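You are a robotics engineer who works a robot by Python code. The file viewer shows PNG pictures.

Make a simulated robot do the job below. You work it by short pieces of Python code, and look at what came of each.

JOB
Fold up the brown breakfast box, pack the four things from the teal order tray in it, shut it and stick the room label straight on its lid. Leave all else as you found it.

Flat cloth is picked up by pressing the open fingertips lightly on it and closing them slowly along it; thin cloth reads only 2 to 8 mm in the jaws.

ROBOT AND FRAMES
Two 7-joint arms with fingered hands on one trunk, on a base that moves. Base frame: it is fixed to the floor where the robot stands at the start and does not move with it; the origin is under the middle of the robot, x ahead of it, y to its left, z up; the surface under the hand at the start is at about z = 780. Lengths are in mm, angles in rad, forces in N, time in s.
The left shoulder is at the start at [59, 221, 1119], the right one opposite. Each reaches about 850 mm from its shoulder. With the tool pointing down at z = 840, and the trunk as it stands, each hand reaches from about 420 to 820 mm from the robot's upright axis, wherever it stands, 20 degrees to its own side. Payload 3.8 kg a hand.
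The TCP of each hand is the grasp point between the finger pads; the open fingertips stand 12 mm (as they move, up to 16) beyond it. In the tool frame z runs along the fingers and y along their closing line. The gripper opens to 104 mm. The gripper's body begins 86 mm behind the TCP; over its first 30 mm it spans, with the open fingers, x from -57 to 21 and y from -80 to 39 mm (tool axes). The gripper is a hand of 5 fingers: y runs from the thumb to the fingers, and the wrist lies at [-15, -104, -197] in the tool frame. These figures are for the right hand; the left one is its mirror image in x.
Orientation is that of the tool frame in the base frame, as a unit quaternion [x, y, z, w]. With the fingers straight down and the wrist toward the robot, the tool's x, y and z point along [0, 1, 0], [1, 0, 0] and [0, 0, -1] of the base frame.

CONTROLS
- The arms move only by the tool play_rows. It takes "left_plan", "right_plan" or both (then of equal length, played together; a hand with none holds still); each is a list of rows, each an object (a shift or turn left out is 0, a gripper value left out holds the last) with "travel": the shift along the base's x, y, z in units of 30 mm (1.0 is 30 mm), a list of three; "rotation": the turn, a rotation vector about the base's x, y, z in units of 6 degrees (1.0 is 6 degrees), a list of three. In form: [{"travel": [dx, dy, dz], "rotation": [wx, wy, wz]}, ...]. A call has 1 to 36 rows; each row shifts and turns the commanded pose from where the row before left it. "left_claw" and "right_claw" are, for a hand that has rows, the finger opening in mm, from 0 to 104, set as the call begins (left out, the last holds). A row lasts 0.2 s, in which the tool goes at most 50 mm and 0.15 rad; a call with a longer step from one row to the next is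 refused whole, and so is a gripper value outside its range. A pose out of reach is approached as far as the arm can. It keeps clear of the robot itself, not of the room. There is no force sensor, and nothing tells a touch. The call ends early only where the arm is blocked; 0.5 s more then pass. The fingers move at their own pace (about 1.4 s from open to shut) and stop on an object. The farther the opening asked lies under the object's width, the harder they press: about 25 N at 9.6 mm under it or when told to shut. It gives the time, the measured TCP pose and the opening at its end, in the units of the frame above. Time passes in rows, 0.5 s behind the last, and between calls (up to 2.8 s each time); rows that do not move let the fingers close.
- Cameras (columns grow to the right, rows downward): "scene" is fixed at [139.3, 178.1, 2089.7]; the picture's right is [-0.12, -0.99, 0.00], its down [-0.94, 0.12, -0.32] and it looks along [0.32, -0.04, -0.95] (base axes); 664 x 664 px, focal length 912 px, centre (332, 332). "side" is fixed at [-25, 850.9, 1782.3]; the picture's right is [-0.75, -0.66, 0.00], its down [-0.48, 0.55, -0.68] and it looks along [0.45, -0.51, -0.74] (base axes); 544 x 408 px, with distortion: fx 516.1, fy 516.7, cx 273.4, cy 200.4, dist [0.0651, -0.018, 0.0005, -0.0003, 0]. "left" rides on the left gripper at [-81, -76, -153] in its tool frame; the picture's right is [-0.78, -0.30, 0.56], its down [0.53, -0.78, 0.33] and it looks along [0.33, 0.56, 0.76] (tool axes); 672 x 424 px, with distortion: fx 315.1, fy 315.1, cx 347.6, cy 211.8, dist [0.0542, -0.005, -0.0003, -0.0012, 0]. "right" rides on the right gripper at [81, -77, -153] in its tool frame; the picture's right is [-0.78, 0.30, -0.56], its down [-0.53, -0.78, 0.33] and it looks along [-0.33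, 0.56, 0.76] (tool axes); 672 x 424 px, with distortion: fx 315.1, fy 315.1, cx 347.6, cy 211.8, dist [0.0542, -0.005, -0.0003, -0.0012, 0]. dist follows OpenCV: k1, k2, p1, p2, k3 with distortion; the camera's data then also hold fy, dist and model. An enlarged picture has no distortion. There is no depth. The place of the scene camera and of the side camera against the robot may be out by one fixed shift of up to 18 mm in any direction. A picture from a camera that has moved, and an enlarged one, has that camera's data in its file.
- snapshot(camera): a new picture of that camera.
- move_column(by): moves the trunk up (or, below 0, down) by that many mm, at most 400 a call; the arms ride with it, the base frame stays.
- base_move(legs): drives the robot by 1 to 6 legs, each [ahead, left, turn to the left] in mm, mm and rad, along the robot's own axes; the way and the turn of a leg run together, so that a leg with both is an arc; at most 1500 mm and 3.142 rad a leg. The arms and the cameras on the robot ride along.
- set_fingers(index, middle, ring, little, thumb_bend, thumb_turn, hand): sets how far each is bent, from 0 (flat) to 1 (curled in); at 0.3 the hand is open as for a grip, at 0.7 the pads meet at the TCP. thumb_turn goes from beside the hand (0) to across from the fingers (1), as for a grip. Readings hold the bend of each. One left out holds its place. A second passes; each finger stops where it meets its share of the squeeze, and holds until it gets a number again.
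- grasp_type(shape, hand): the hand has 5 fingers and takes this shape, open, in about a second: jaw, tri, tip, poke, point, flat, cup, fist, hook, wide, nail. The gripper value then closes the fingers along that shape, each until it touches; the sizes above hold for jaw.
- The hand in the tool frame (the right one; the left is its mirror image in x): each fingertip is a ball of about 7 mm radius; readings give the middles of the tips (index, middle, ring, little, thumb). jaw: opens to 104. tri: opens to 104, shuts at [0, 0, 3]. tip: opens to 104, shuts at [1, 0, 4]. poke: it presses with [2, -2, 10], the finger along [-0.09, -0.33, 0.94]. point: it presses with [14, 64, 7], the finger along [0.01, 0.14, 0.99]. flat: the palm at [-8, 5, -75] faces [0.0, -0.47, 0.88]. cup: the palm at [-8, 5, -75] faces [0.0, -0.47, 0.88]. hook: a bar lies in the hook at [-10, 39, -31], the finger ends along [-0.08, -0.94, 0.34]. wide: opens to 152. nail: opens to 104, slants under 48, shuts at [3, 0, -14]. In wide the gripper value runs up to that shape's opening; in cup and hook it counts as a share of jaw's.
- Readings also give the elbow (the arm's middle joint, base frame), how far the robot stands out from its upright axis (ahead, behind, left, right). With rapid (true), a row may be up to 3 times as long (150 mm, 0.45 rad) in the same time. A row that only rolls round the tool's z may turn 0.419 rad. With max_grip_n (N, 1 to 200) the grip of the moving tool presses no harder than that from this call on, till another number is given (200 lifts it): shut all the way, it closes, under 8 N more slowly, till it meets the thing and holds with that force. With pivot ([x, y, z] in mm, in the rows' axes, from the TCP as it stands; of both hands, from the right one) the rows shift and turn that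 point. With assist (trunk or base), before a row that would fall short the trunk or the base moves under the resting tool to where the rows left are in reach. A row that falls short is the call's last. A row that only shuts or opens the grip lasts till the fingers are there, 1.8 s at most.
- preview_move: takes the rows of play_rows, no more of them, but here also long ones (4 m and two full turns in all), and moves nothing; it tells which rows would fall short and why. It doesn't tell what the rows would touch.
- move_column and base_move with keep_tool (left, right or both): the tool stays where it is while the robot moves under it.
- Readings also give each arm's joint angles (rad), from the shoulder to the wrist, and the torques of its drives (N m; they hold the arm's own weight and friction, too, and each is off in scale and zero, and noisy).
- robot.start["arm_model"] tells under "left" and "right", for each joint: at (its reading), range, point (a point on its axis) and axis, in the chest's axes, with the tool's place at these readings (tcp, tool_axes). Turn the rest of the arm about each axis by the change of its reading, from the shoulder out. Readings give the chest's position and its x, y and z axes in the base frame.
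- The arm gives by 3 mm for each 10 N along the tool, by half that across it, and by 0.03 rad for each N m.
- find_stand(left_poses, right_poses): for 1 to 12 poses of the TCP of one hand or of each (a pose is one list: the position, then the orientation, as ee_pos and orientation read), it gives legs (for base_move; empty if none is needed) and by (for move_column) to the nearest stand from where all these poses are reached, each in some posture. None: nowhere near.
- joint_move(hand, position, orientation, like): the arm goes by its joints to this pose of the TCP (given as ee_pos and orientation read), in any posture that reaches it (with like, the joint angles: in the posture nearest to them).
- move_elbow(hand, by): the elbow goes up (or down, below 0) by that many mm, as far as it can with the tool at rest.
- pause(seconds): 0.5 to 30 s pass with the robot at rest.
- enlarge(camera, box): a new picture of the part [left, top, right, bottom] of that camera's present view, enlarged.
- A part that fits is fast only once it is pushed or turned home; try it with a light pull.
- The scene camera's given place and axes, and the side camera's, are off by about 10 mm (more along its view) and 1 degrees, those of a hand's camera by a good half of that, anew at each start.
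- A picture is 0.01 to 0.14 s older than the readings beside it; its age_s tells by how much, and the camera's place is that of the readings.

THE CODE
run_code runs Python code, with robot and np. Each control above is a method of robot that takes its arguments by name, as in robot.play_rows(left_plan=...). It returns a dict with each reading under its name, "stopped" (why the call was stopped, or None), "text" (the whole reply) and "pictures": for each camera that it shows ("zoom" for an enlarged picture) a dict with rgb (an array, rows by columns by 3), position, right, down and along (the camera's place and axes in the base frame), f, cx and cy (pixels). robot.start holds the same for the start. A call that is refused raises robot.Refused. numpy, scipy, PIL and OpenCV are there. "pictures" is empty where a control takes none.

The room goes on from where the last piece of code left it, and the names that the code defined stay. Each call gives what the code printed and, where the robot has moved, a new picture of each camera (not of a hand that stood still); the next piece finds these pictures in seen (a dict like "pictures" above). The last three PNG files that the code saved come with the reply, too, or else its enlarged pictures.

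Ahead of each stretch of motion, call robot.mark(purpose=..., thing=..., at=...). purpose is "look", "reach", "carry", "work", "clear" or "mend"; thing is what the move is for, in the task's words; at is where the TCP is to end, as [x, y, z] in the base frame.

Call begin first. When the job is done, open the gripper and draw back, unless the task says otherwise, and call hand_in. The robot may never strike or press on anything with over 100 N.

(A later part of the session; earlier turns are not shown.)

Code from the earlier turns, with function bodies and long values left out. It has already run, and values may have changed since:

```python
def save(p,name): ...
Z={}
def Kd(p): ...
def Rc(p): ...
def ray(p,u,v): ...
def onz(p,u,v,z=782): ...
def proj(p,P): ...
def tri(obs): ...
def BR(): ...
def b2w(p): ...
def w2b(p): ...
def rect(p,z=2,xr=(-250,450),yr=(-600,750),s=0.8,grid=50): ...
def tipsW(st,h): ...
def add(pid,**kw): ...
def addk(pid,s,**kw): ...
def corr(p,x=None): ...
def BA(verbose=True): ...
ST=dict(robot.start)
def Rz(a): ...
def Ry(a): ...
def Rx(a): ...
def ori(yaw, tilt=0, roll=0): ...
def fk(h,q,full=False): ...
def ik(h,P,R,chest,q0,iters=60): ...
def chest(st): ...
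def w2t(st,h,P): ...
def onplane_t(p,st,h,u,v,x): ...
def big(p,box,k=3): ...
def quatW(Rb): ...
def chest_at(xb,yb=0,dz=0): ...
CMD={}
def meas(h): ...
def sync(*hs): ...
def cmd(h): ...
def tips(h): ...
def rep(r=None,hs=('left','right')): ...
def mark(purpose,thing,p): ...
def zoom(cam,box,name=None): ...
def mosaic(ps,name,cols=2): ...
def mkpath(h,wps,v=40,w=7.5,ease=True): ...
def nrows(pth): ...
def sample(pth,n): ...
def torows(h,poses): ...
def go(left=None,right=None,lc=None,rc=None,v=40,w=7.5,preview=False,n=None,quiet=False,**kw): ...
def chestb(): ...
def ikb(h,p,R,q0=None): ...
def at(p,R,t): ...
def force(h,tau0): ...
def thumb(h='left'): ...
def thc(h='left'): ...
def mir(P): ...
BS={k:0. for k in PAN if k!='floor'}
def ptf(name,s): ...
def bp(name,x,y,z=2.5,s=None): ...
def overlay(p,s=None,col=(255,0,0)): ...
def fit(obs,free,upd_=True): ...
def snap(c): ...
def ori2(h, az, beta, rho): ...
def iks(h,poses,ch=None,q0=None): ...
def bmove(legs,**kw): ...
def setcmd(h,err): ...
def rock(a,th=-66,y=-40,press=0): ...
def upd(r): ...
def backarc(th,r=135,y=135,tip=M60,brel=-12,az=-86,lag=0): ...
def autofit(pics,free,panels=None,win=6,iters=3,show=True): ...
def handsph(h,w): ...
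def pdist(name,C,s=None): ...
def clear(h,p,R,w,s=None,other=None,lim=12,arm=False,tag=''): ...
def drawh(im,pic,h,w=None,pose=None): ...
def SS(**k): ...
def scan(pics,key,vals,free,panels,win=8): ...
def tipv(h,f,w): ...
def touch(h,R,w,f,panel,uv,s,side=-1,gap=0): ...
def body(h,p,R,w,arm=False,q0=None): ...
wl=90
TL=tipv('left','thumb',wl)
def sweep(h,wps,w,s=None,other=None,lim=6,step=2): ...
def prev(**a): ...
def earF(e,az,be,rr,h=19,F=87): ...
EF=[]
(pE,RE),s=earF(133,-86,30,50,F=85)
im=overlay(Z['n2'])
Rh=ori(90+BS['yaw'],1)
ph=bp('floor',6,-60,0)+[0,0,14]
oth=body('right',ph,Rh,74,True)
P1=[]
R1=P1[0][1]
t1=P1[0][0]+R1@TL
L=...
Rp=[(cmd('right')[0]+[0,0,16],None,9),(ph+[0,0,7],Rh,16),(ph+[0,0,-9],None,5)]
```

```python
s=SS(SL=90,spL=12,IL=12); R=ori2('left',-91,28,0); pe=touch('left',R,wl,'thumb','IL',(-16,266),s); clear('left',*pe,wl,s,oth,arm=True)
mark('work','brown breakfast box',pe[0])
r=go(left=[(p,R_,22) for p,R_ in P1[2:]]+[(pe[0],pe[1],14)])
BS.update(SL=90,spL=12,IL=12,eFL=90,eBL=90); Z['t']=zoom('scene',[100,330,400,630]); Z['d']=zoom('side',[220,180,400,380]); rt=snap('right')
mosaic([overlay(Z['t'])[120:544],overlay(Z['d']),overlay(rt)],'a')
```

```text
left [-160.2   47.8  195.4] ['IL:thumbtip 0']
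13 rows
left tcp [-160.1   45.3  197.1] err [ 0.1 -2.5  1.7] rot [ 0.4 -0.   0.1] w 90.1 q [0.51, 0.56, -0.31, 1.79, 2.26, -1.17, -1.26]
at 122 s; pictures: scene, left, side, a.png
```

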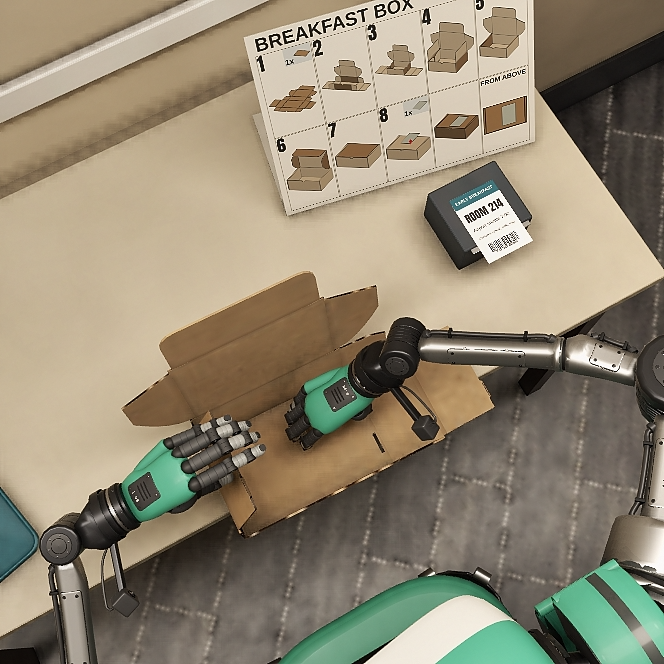

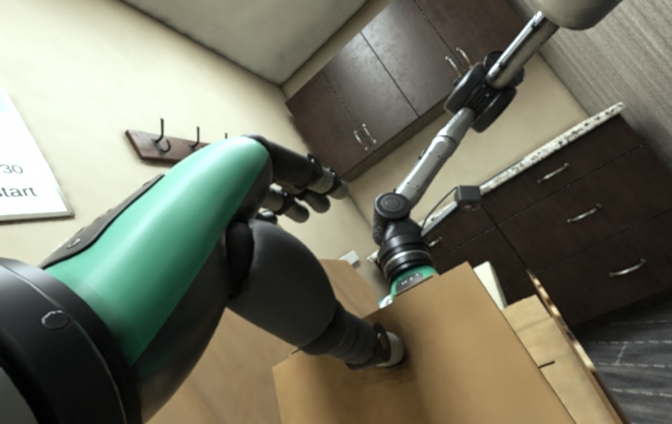

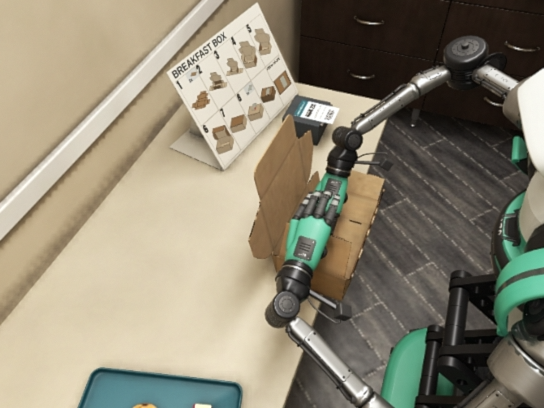

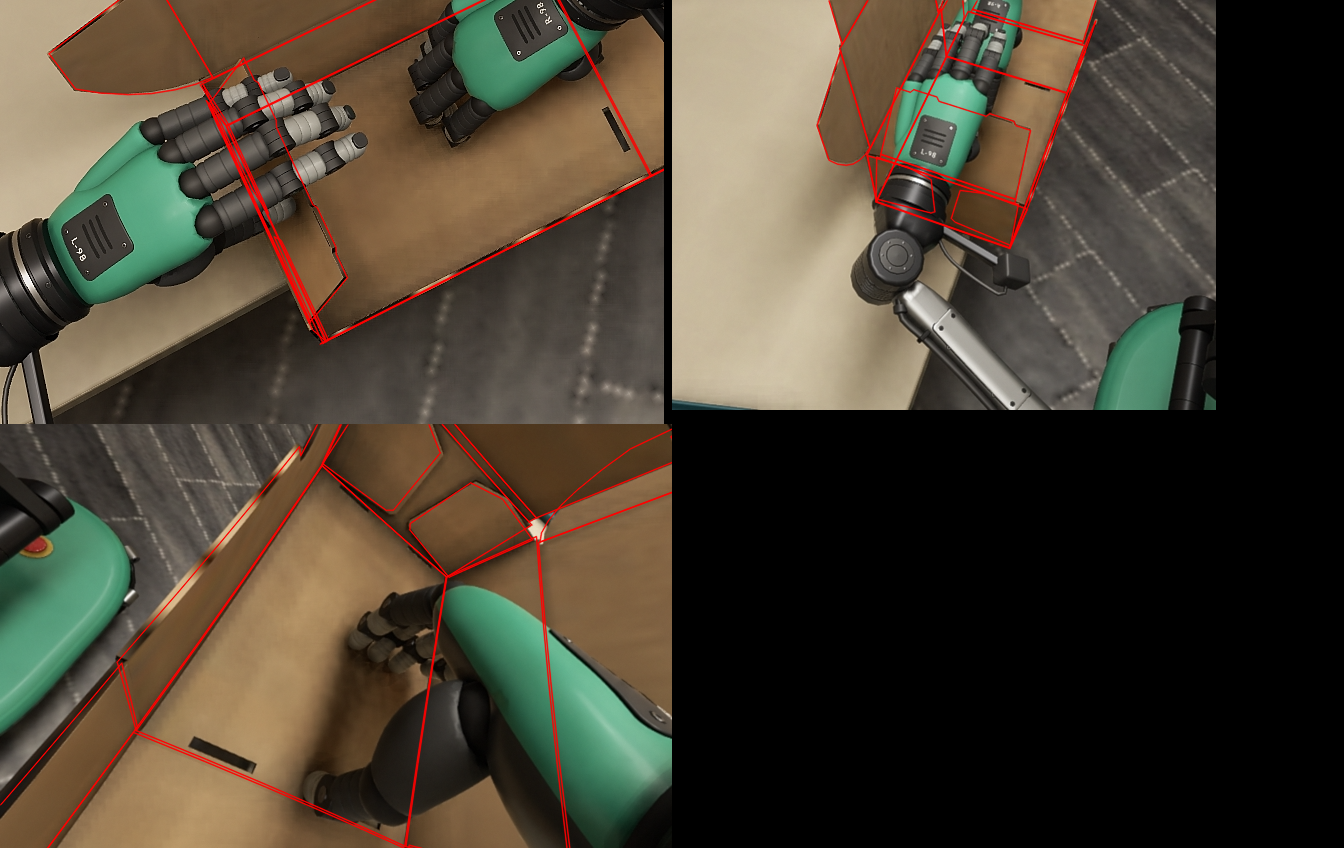

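```python
def boxp(x,y,z): return bp('floor',x,y,z)
def jaw(h,yt,zt,tau,w,x=-6,ref='thumb'):
    sg=1 if h=='left' else -1; R=ori(-90*sg+BS['yaw'],tau); return at(boxp(x,sg*yt,zt),R,tipv(h,ref,w)),R
w2=70
L=[(P1[4][0]+[4,0,0],P1[4][1],28),(P1[3][0]+[8,8,0],ori2('left',-88,26,0),30),jaw('left',262,152,62,w2,x=-2,ref='middle')]
iks('left',[l[:2] for l in L]); clear('left',*L[-1],w2,SS(SL=45,spL=3,IL=3),arm=True,lim=30)
mark('clear','brown breakfast box',L[-1][0])
r=go(left=L,lc=w2,v=32)
Z['t']=zoom('scene',[60,300,380,620]); Z['d']=zoom('side',[220,180,400,380]); lf=snap('left'); rt=snap('right')
BS.update(spL=2,IL=2,eFL=85,eBL=80); scan([Z['t'],Z['d']],'SL',[38,44,50,56],['SL','IL'],['IL'])
mosaic([overlay(Z['t'])[200:624],overlay(Z['d']),overlay(rt),overlay(lf)],'a')
```

```text
[-163.8  128.   188.6] [0.33, 0.34, 0.12, 1.77, 2.11, -1.48, -1.19] 0.0 0.0 elbow [-477.1  322.8   74.2] wrist [-164.4  351.3  173.4]
[-168.6  182.   160.6] [0.33, 0.44, 0.16, 1.63, 2.2, -1.61, -1.27] 0.0 0.0 elbow [-479.2  351.2   86.2] wrist [-161.5  405.5  153.2]
[-150.4  254.   116.7] [0.5, 0.59, 0.04, 1.23, 2.29, -1.82, -1.46] 0.0 0.0 elbow [-444.4  386.8  121.2] wrist [-127.7  476.7  117.1]
 left [-150.4  254.   116.7] ['IL:indextip 28']
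9 rows
left tcp [-149.3  250.5  120.6] err [ 1.1 -3.5  3.9] rot [-0.3 -0.1  0.2] w 69.7 q [0.51, 0.71, -0.12, 1.24, 2.44, -1.73, -1.54]
{'SL': 54.2, 'IL': 1.8} n [13, 11] med 0.51
at 125 s; pictures: scene, right, left, side, a.png
```

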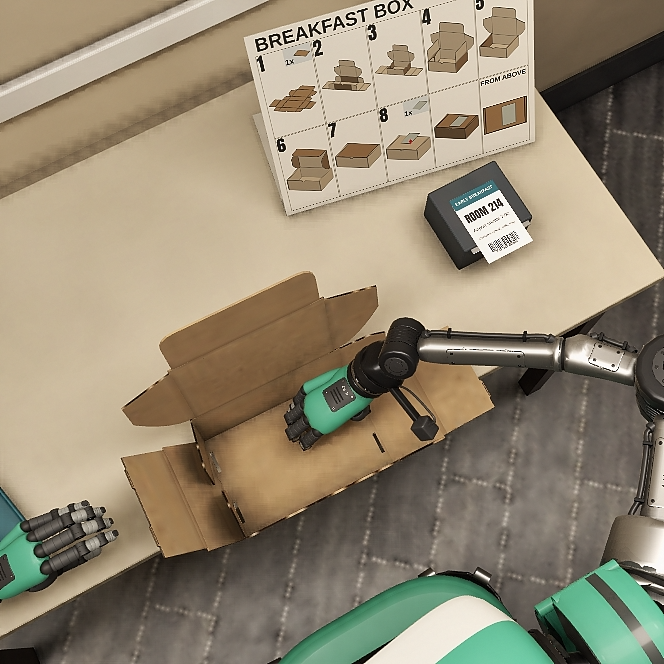

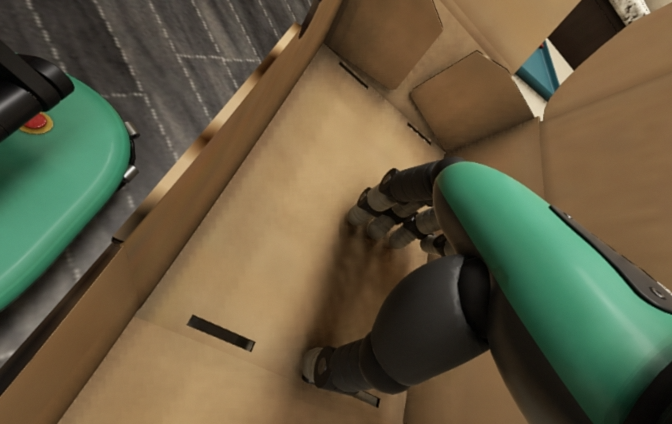

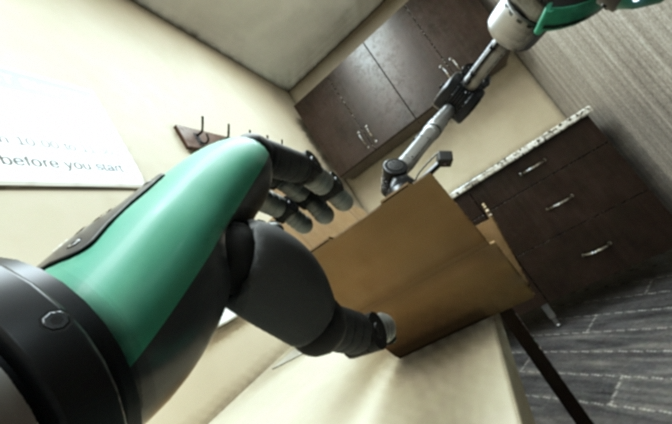

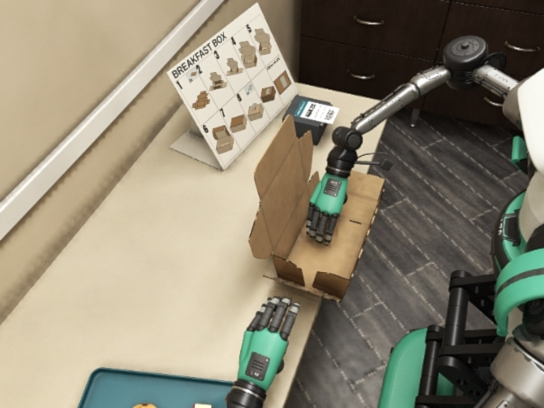

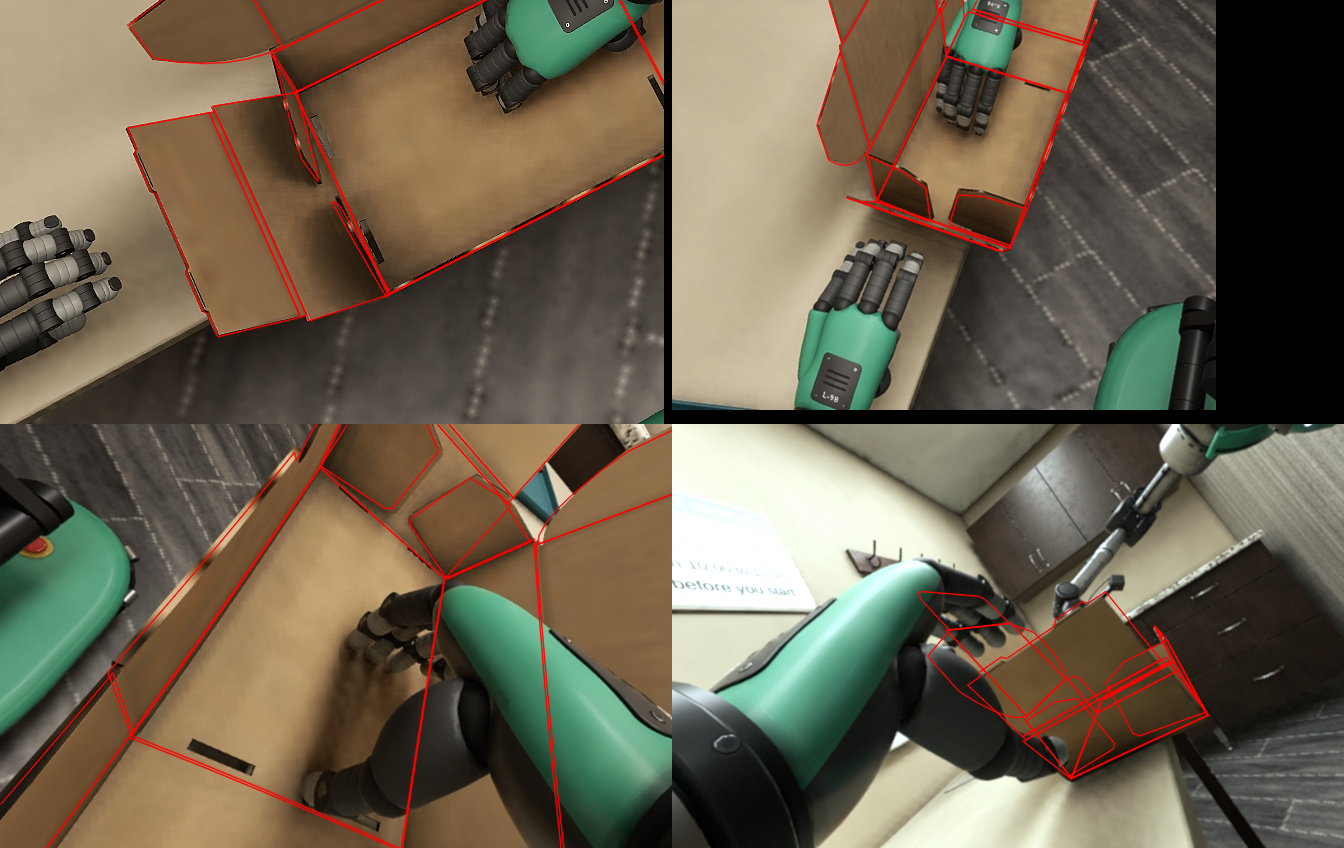

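```python
def bias(h,e): CMD[h]=(CMD[h][0]+BR()@np.array(e,float),CMD[h][1])
bias('left',(-0.5,-2.5,2.0)); bias('right',(1.2,-2.5,0))
w2=48
def rollplan(h,w=48,S0=54,verbose=True,oth=None):
    sd='L' if h=='left' else 'R'; sg=1 if h=='left' else -1; out=[]
    for S,ph,tau,r in [(S0,4,64,60),(72,6,62,60),(90,12,58,58),(90,40,48,54),(90,66,36,48)]:
        s=SS(**{'S'+sd:S,'sp'+sd:ph/2,'I'+sd:ph/2}); R=ori(-90*sg+BS['yaw'],tau)
        p,R=touch(h,R,w,'middle','I'+sd,(3,sg*(208+r)),s); out.append((p,R,s))
    for zt,tau in [(71,24),(66,12),(56,2),(44,0),(36,0)]:
        p,R=jaw(h,127,zt,tau,w,x=-8); N,C,r=handsph(h,w); sel=np.array([not a.startswith('thumb') for a in N])
        for ph in range(178,40,-1):
            s=SS(**{'S'+sd:90,'sp'+sd:ph/2,'I'+sd:ph/2})
            if (pdist('I'+sd,C[sel]@R.T+p,s)-r[sel]).min()<0: break
        out.append((p,R,s))
    if verbose:
        for p,R,s in out:
            th=(p+R@tipv(h,'thumb',w)-boxp(0,0,0))@Rz(BS['yaw']); clear(h,p,R,w,s,oth,arm=True,lim=8,tag=f"S{s['S'+sd]} phi{2*s['I'+sd]} thumb{th[1:]}")
    return out
oth=body('right',*meas('right'),75,True)
P2=rollplan('left',oth=oth); iks('left',[(p,R) for p,R,s in P2[::3]])
```

```text
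S54 phi4.0 thumb[241.5  63. ] left [-147.3  198.9   92.5] ['IL:middle1 0']
S72 phi6.0 thumb[196.6  89.4] left [-148.9  153.   118.5] ['IL:middletip 0']
S90 phi12.0 thumb[147.7  97.5] left [-150.7  102.1  125.7] ['IL:middletip 0']
S90 phi40.0 thumb[130.4  92.3] left [-151.4   80.2  117.5] ['SL:thumbtip 6', 'spL:thumbtip 5', 'IL:middletip 0']
S90 phi66.0 thumb[125.5  82. ] left [-151.8   70.5  102.7] ['eFL:thumbtip 5', 'SL:thumbtip -1', 'spL:thumbtip 1', 'IL:middletip 0']
S90 phi93.0 thumb[127.  71.] left [-151.8   68.2   86.3] ['eFL:thumbtip 1', 'SL:thumbtip 0', 'spL:thumb0 6', 'IL:middletip -0']
S90 phi113.0 thumb[127.  66.] left [-151.9   65.6   75.2] ['eFL:thumbtip 1', 'SL:thumbtip 0', 'spL:thumb1 5', 'IL:middletip -0']
S90 phi131.0 thumb[127.  56.] left [-152.    64.5   59.8] ['eFL:thumbtip -0', 'SL:thumb1 -0', 'spL:thumb1 1', 'IL:middletip -0']
S90 phi140.0 thumb[127.  44.] left [-152.    64.4   46.7] ['eFL:thumb1 -2', 'SL:thumb1 -1', 'spL:thumb1 1', 'IL:middletip -1']
S90 phi144.0 thumb[127.  36.] left [-152.    64.4   38.7] ['eFL:thumb1 -2', 'SL:thumb1 -1', 'spL:thumb2 2', 'IL:middletip -1', 'HAND middle2-middle2 37']
[-147.3  198.9   92.5] [0.47, 0.48, 0.01, 1.27, 2.23, -1.75, -1.5] 0.0 0.0 elbow [-447.4  358.5  101.4] wrist [-124.6  421.4   85.1]
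[-151.4   80.2  117.5] [0.48, 0.48, -0.2, 1.68, 1.97, -1.41, -1.25] 0.0 0.0 elbow [-445.   353.5   99.6] wrist [-129.   296.1  171.9]
[-151.9   65.6   75.2] [0.89, 0.75, -0.78, 1.82, 1.67, -1.24, -0.89] 0.0 0.0 elbow [-385.8  408.5  183.7] wrist [-132.   208.3  246.5]
[-152.    64.4   38.7] [1.08, 0.75, -1.06, 1.8, 1.56, -1.21, -0.77] 0.0 0.0 elbow [-360.8  404.9  209.9] wrist [-133.4  168.3  236. ]
at 125 s; pictures: none, as the robot has not moved
```

```python
def rollplan(h,w=48,S0=54,verbose=True,oth=None):
    sd='L' if h=='left' else 'R'; sg=1 if h=='left' else -1; out=[]
    for S,ph,tau,r in [(S0,4,60,60),(72,6,60,60),(90,12,58,58),(90,40,52,53),(90,66,42,46)]:
        s=SS(**{'S'+sd:S,'sp'+sd:ph/2,'I'+sd:ph/2}); R=ori(-90*sg+BS['yaw'],tau)
        p,R=touch(h,R,w,'middle','I'+sd,(3,sg*(208+r)),s); out.append((p,R,s))
    for yt,zt,tau in [(127.5,71,24),(127.5,66,12),(127.5,56,3),(128,44,1),(128,36,1)]:
        p,R=jaw(h,yt,zt,tau,w,x=-8); N,C,r=handsph(h,w); sel=np.array([not a.startswith('thumb') for a in N])
        for ph in range(178,40,-1):
            s=SS(**{'S'+sd:90,'sp'+sd:ph/2,'I'+sd:ph/2})
            if (pdist('I'+sd,C[sel]@R.T+p,s)-r[sel]).min()<0: break
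        out.append((p,R,s))
    if verbose:
        for p,R,s in out:
            th=(p+R@tipv(h,'thumb',w)-boxp(0,0,0))@Rz(BS['yaw']); clear(h,p,R,w,s,oth,arm=True,lim=4,tag=f"S{s['S'+sd]} phi{2*s['I'+sd]} thumb{th[1:]}")
    return out
P2=rollplan('left',verbose=False)
mark('work','brown breakfast box',P2[-1][0])
r=go(left=[(P2[0][0]+[0,22,-2],P2[0][1],16)]+[(p,R,18) for p,R,s in P2[:3]]+[(p,R,10) for p,R,s in P2[3:6]],lc=w2,w=5)
BS.update(SL=90,spL=46,IL=46,eFL=90,eBL=90); print((tips('left')-boxp(0,0,0))@Rz(BS['yaw']))
Z['t']=zoom('scene',[150,370,370,590]); Z['d']=zoom('side',[240,200,380,340]); rt=zoom('right',[250,0,600,220])
mosaic([overlay(Z['t'])[120:544],overlay(Z['d']),overlay(rt),overlay(snap('left'))],'a')
```

```text
19 rows
left tcp [-151.9   69.    87.5] err [-0.1  0.3  1.2] rot [-0.2 -0.2  0.2] w 47.8 q [0.7, 0.7, -0.55, 1.8, 1.78, -1.26, -1.04]
[[-13.8  70.3  96.5]
 [  3.1  70.4  96.6]
 [ 19.   70.7 100.1]
 [ 33.7  75.2 113.9]
 [ -7.3 129.   72. ]]
at 129 s; pictures: scene, right, left, side, a.png
```

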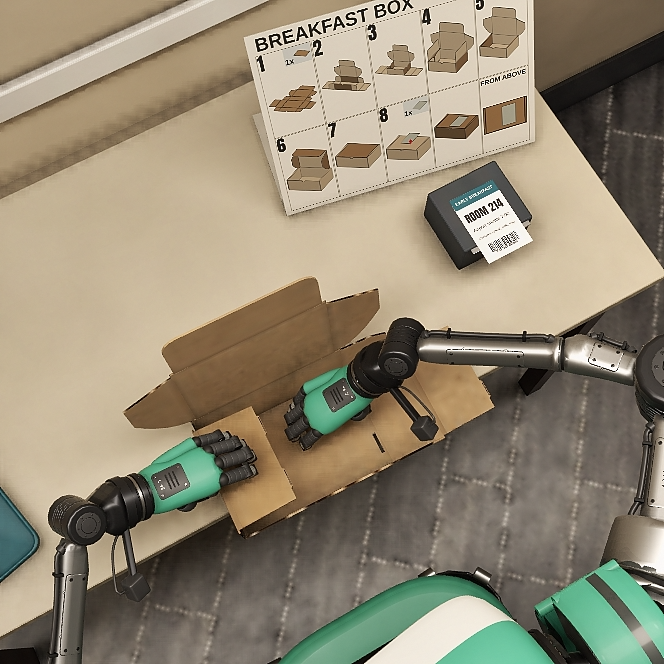

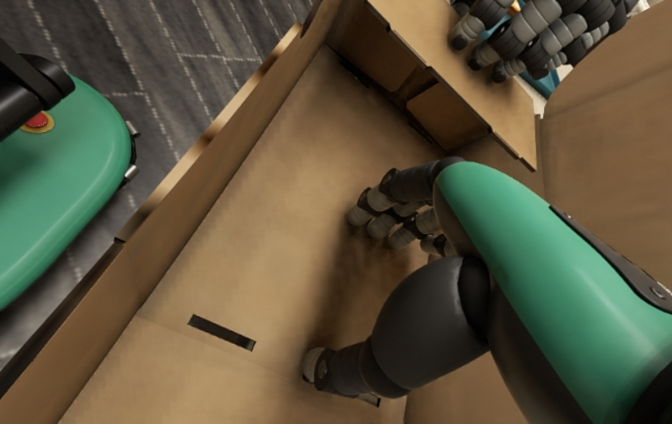

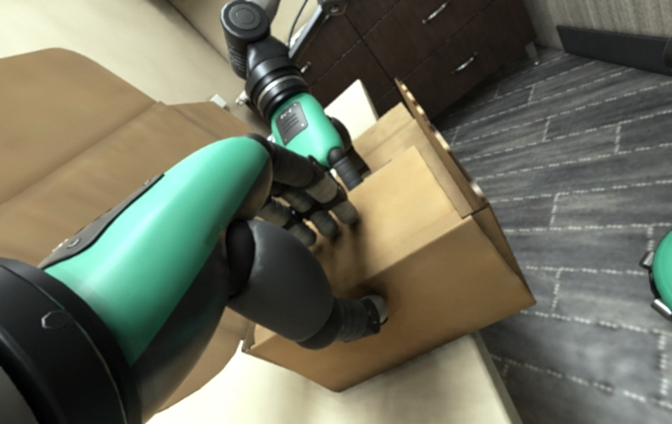

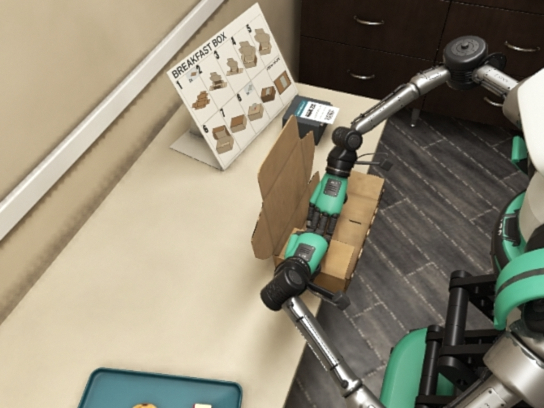

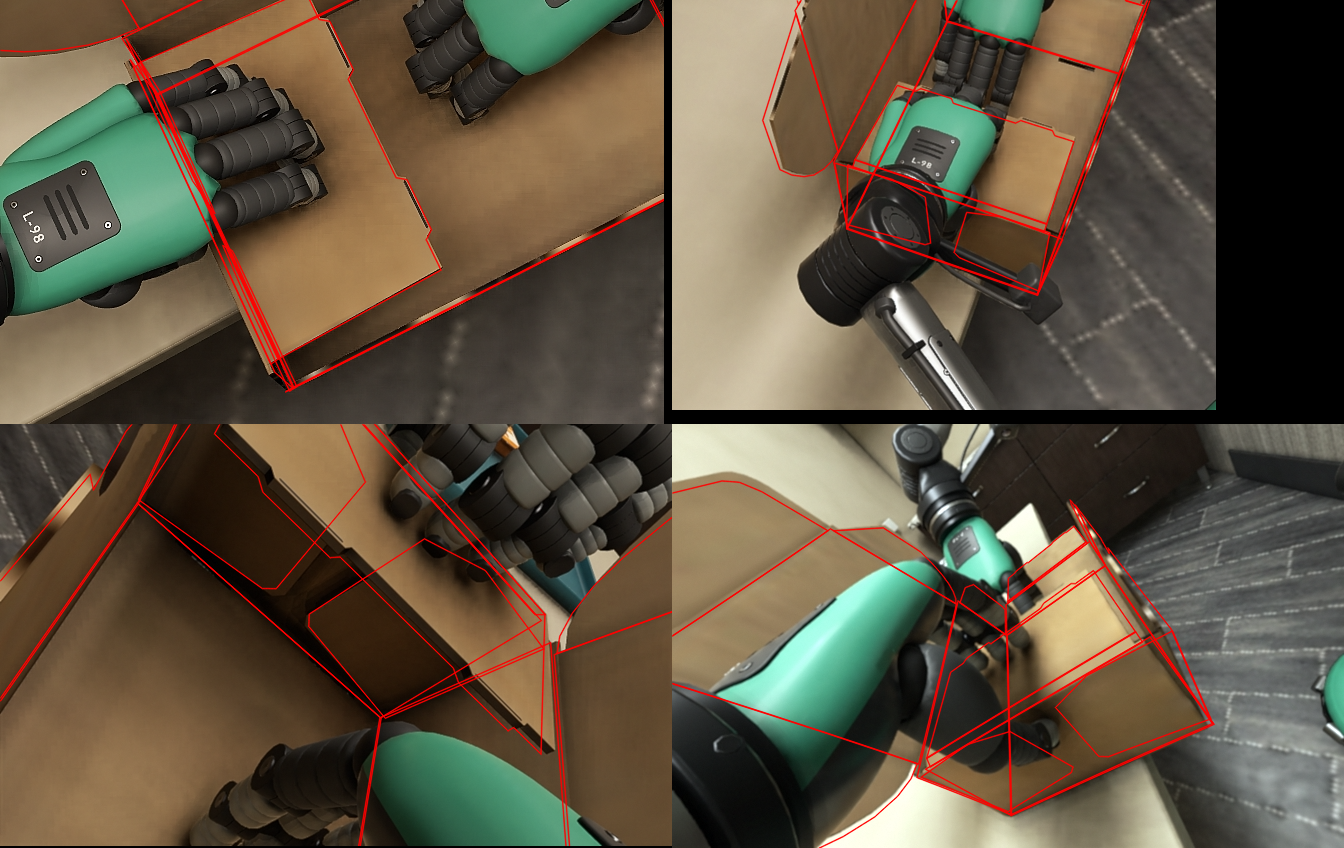

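```python
sh=Rz(BS['yaw'])@np.array([0,-2.0,0])
r=go(left=[(p+sh,R,7) for p,R,s in P2[6:]],w=4)
BS.update(spL=72,IL=72,B=84); print((tips('left')-boxp(0,0,0))@Rz(BS['yaw']),ST['left_joint torques'])
Z['t']=zoom('scene',[150,370,370,590]); Z['d']=zoom('side',[240,200,380,340]); rt=zoom('right',[280,0,560,190])
mosaic([overlay(Z['t'])[120:544],overlay(Z['d']),overlay(rt),overlay(snap('left'))],'a')
```

```text
10 rows
left tcp [-152.3   64.3   41.3] err [-0.3  0.8  2.1] rot [-0.4 -0.3  0.1] w 49.0 q [0.88, 0.65, -0.8, 1.81, 1.42, -1.36, -0.8]
[[-14.1  63.   38.1]
 [  2.7  63.7  37.6]
 [ 18.8  66.3  41. ]
 [ 34.3  66.1  54.7]
 [ -8.9 127.9  37.5]] [8.1, 2.21, 4.17, 2.62, 0.1, -0.04, -0.07]
at 132 s; pictures: scene, left, side, a.png
```

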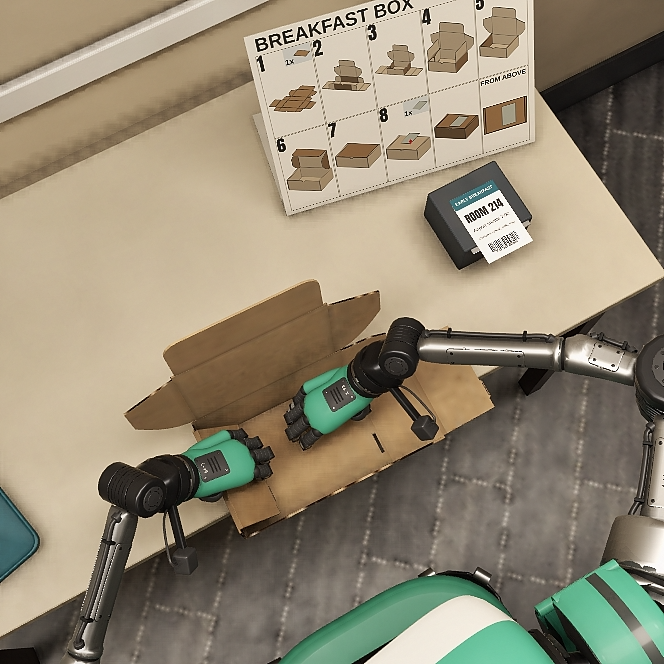

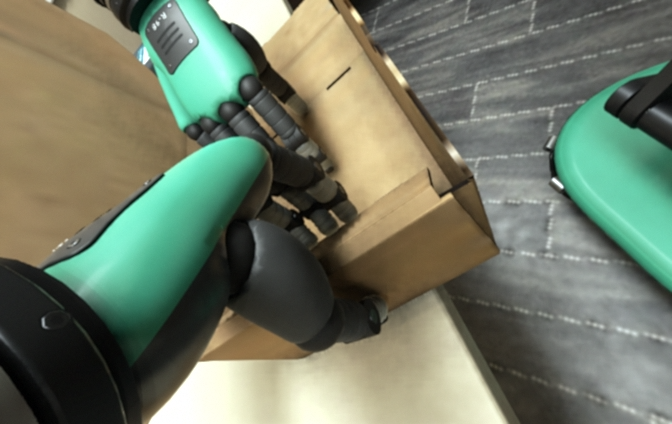

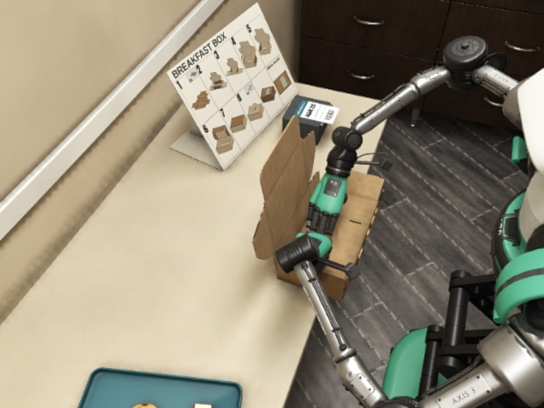

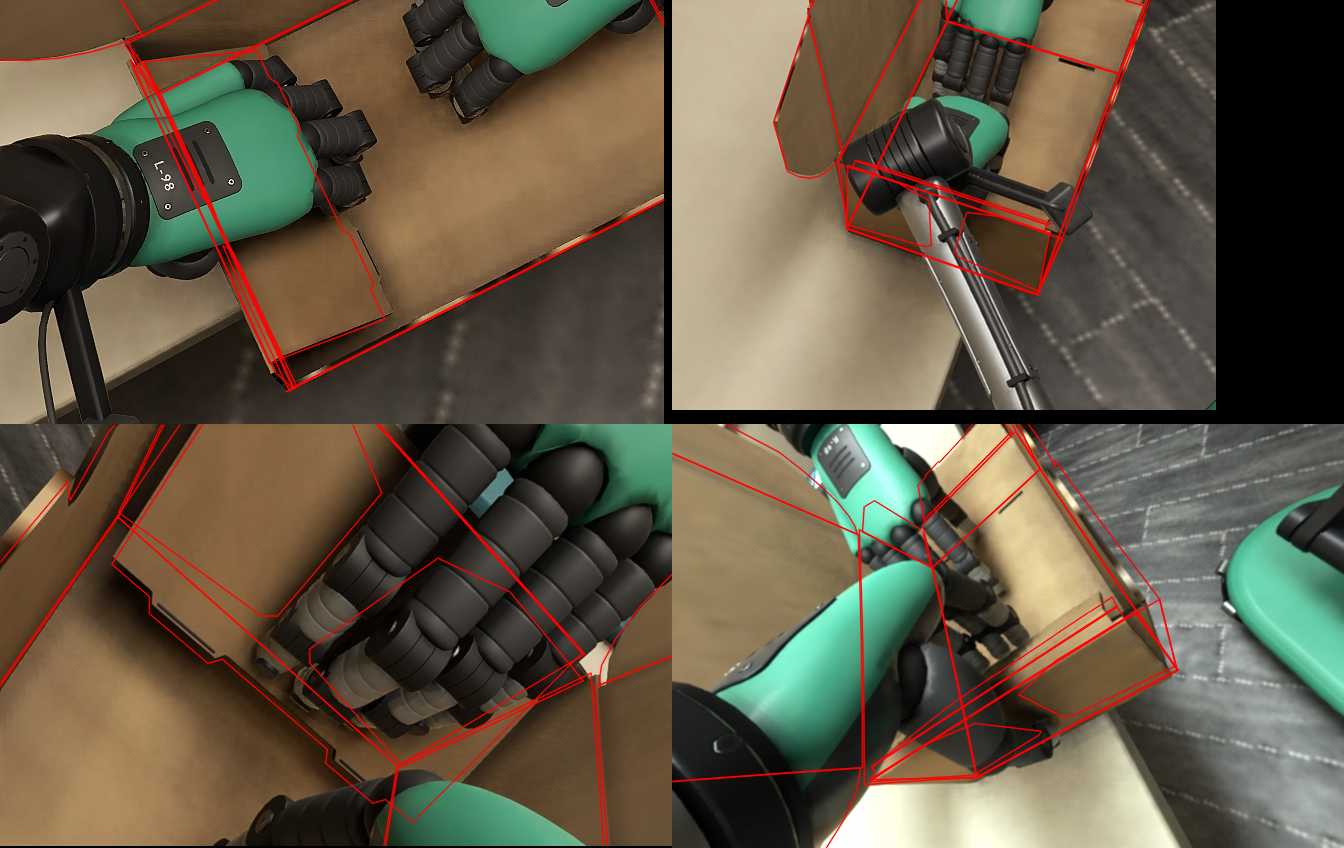

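```python
mark('work','brown breakfast box',cmd('left')[0]+[0,19,-9])
go(right=[(cmd('right')[0]+[0,0,17],None,9)],quiet=True)
r=go(left=[(cmd('left')[0]+Rz(BS['yaw'])@np.array([0,19,-9]),None,7),(None,None,7,3)],lc=0)
print((tips('left')-boxp(0,0,0))@Rz(BS['yaw']),ST['left_joint torques'])
BS.update(spL=90,IL=90)
Z['t']=zoom('scene',[150,370,370,590]); Z['d']=zoom('side',[240,200,380,340]); rt=zoom('right',[280,0,560,190])
mosaic([overlay(Z['t'])[120:544],Z['d'],rt,zoom('left',[250,130,560,380])],'a')
```

```text
8 rows
left tcp [-149.3   81.8   33.6] err [ 2.  -0.7  3.4] rot [-0.4 -0.2  0.1] w 45.4 q [0.85, 0.69, -0.78, 1.8, 1.45, -1.35, -0.85]
[[-12.4  81.8  30.6]
 [  5.8  83.4  30.5]
 [ 22.6  84.6  33. ]
 [ 36.7  83.7  46.9]
 [ -5.7 141.5  29.9]] [7.25, 3.41, 3.73, 2.04, -0.69, -0.56, -0.06]
at 135 s; pictures: scene, right, left, side, a.png
```

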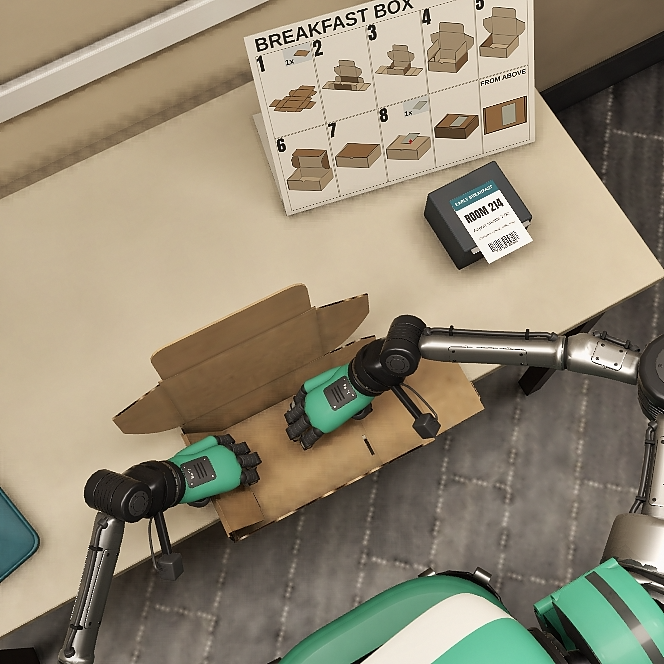

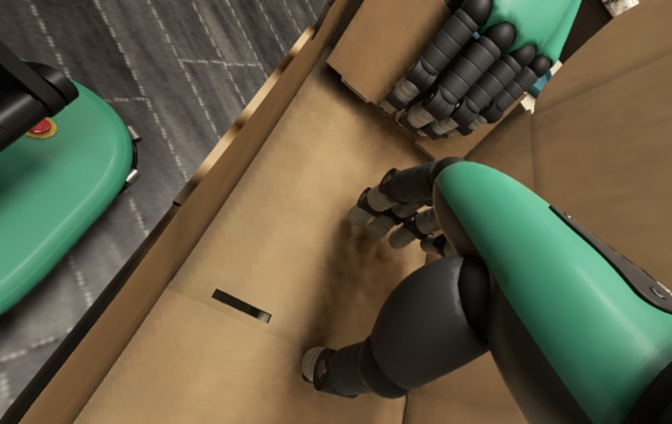

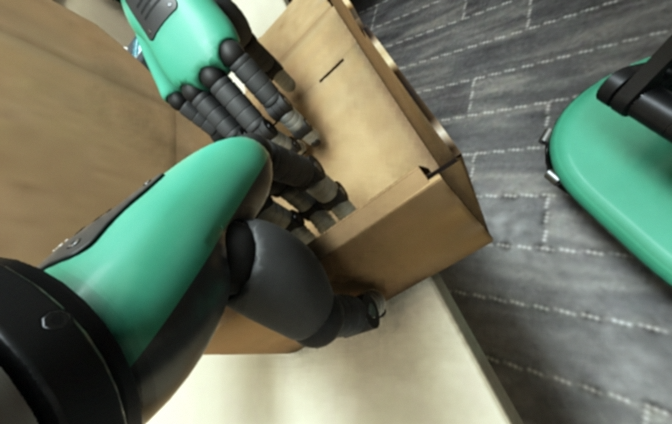

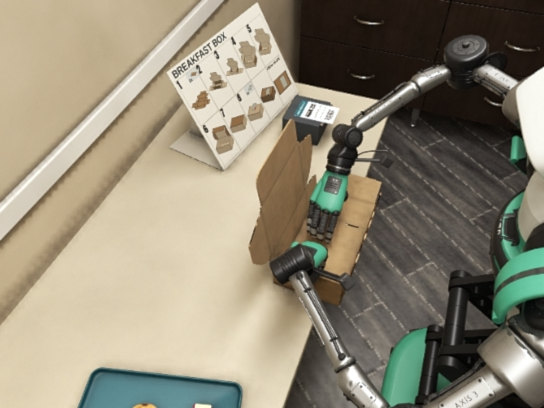

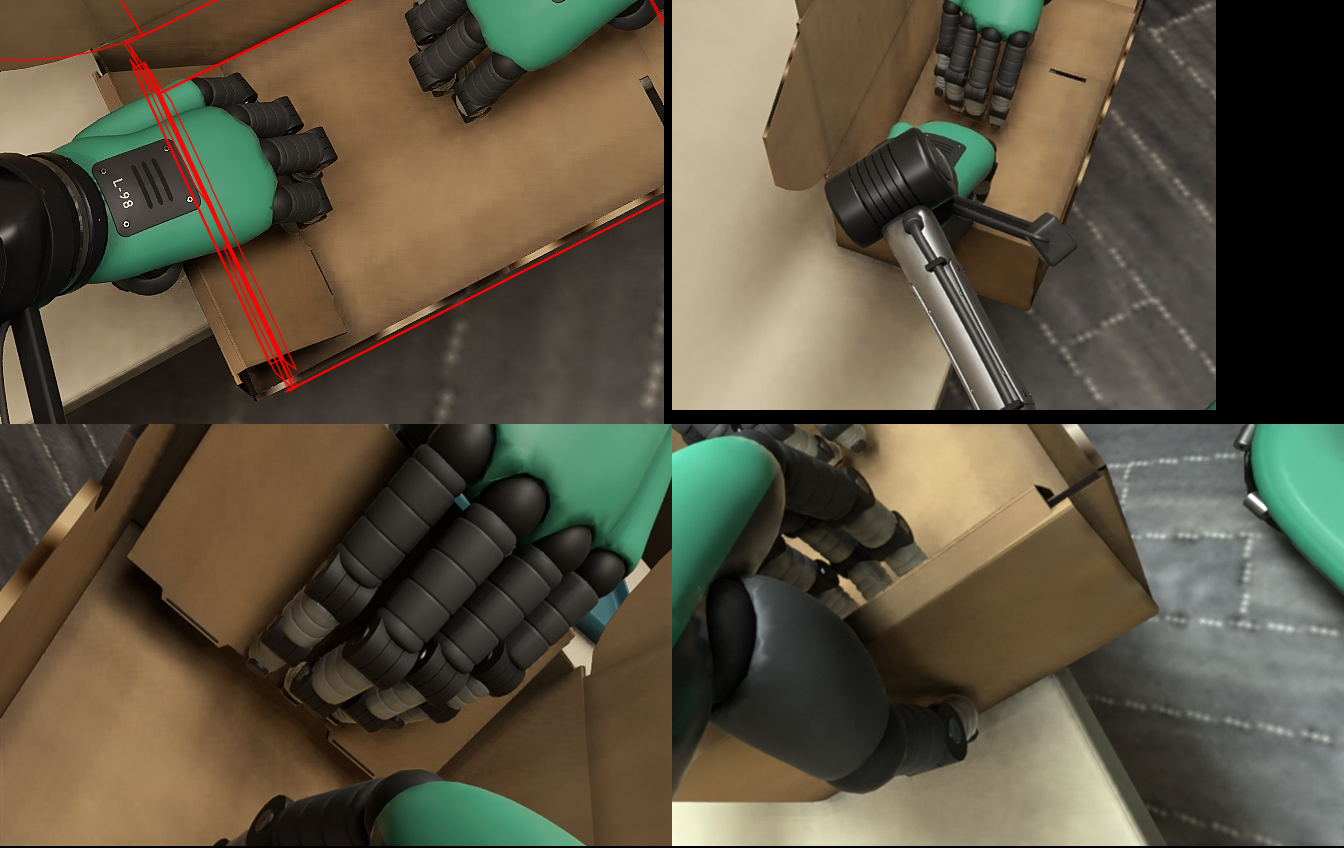

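```python
print(ST['left_bend'],ST['left_fingertips'])
BS.update(y=BS['y']+15,spL=73,IL=73)
Z['t']=zoom('scene',[60,220,500,660]); Z['d']=zoom('side',[210,100,420,380])
autofit([Z['t'],Z['d']],['x','y','yaw','B','F'],panels=['IR','F','eFR','tuck','wL','wR'],win=6)
Z['n1']=zoom('left',[405,140,517,211]); Z['n2']=zoom('scene',[200,470,300,560]); Z['n3']=zoom('scene',[160,390,260,480]); Z['n4']=zoom('right',[480,70,592,141])
mosaic([Z['n1'],Z['n4'],Z['n2'],Z['n3']],'a')
```

```text
[0.52, 0.52, 0.54, 0.56, 0.54, 1.0] [[-6.5, 31.1, 3.8], [11.7, 29.5, 3.9], [28.5, 28.4, 1.4], [42.7, 29.6, -12.4], [0.3, -28.6, 3.0]]
{'x': -144.4, 'y': -16.8, 'yaw': -1.6, 'B': 84.1, 'F': 83.4} n [70, 61] med 0.57
at 135 s; pictures: a.png
```

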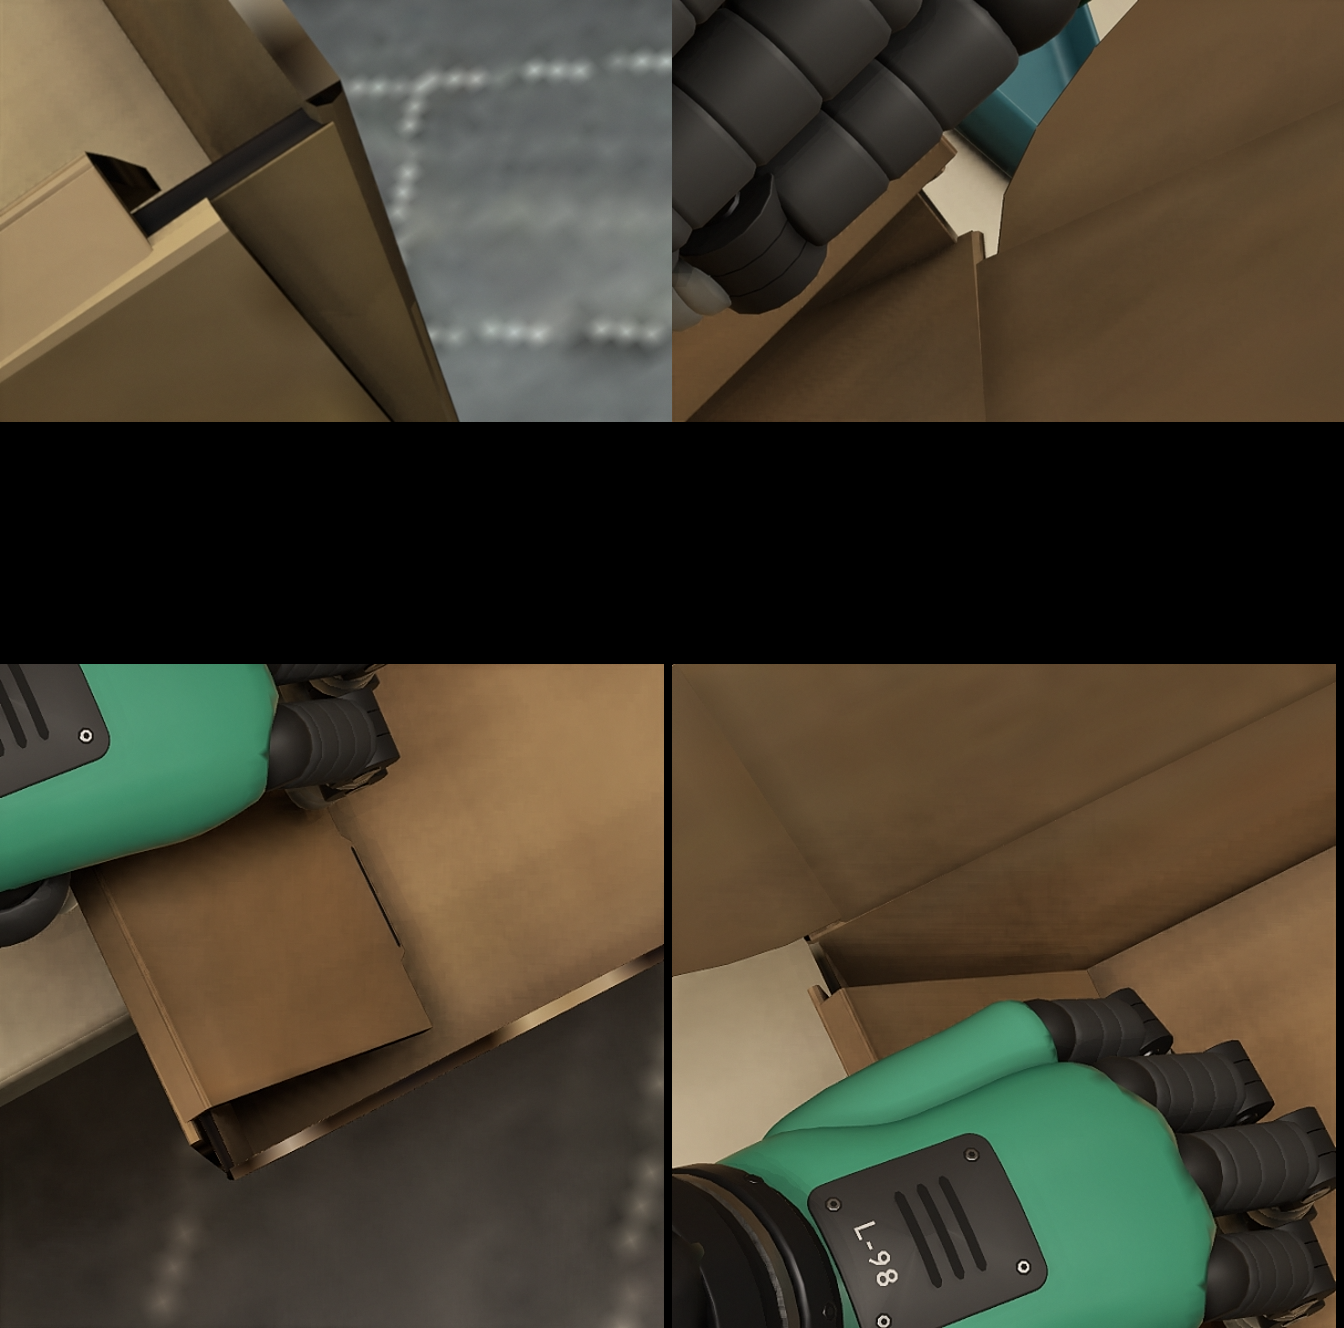

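```python
r=upd(robot.set_fingers(index=0.7,middle=0.7,ring=0.7,little=0.7,thumb_bend=0.7,hand='left'))
print(ST['left_bend'],ST['left_fingertips'],ST['left_gripper_width']); rep(r,['left'])
Z['t']=zoom('scene',[130,370,350,590]); rt=zoom('right',[280,0,560,190])
mosaic([Z['t']['rgb'][120:544],rt],'a')
```

```text
[0.54, 0.54, 0.58, 0.67, 0.62, 1.0] [[-6.6, 26.9, 4.5], [10.6, 25.8, 5.8], [28.1, 21.5, 1.5], [44.5, 10.9, -11.0], [-2.2, -28.2, 4.4]] 39.9
left tcp [-147.    82.4   34. ] err [ 4.4 -0.1  3.8] rot [ 0.1 -0.4 -0.3] w 39.9 q [0.86, 0.68, -0.78, 1.8, 1.44, -1.36, -0.85]
at 136 s; pictures: scene, left, side, a.png
```

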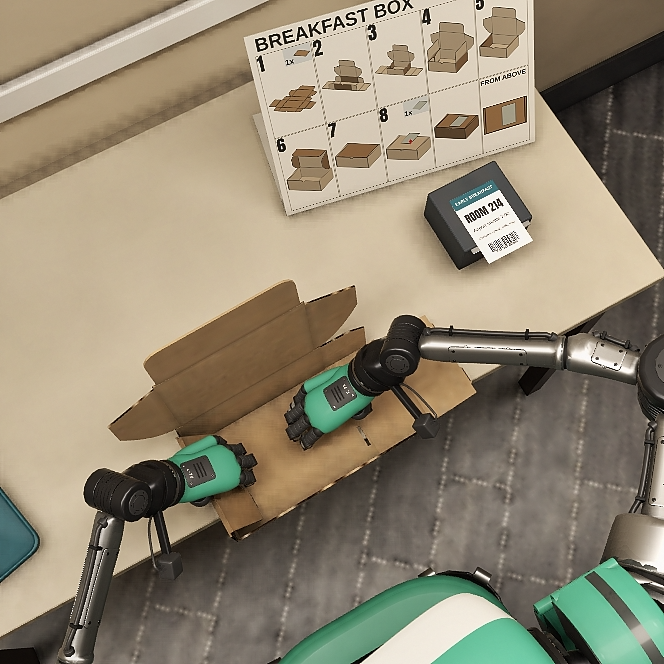

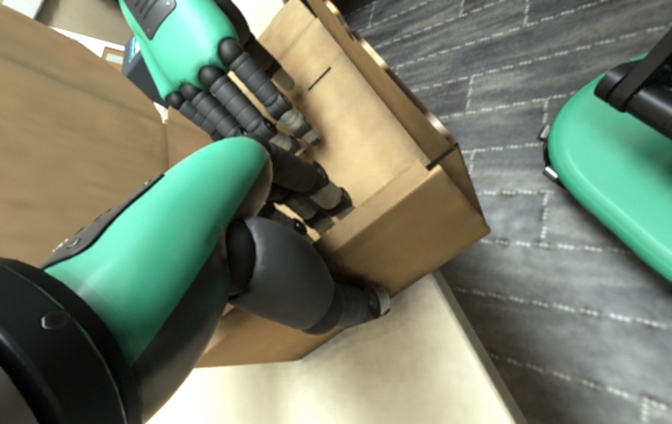

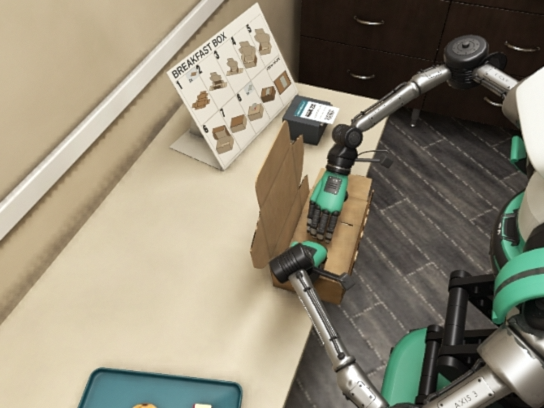

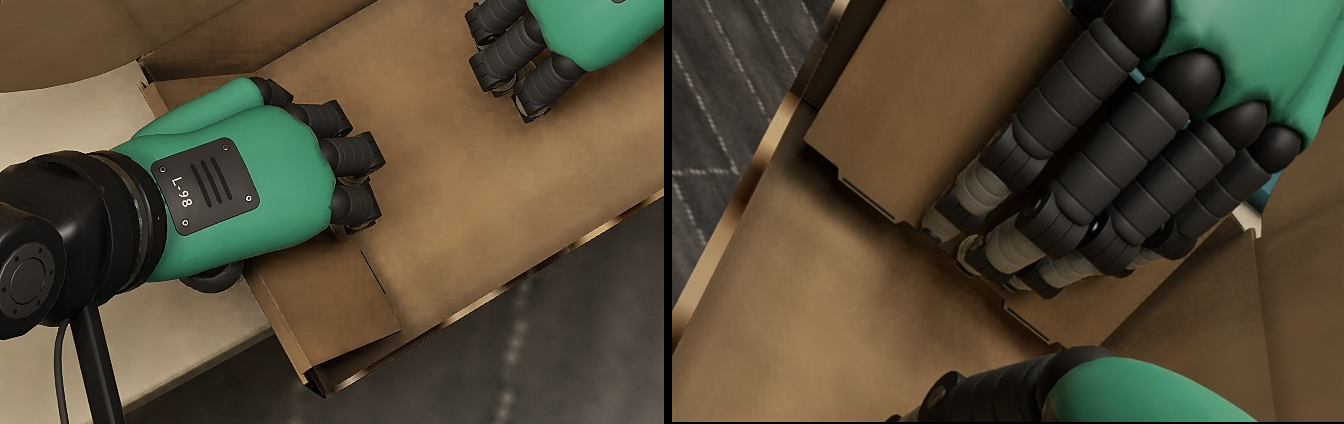

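```python
BS.update(yaw=2.5,y=-12,x=-139,F=87,B=85)
Z['t']=zoom('scene',[60,220,500,660]); Z['d']=zoom('side',[210,100,420,380])
autofit([Z['t'],Z['d']],['x','y','yaw','B','F'],panels=['IR','F','eFR','tuck','wL','wR'],win=10,iters=5)
Z['n1']=zoom('left',[385,125,497,196]); Z['n2']=zoom('scene',[205,495,275,555]); Z['n3']=zoom('side',[300,255,370,315]); Z['n4']=zoom('right',[480,70,592,141])
mosaic([Z['n1'],Z['n4'],Z['n2']['rgb'][200:624],Z['n3']],'a')
mosaic([overlay(Z['t']),overlay(Z['d'])],'b')
```

```text
{'x': -136.9, 'y': -14.4, 'yaw': 2.1, 'B': 84.7, 'F': 83.2} n [63, 63] med 0.68
at 136 s; pictures: a.png, b.png
```

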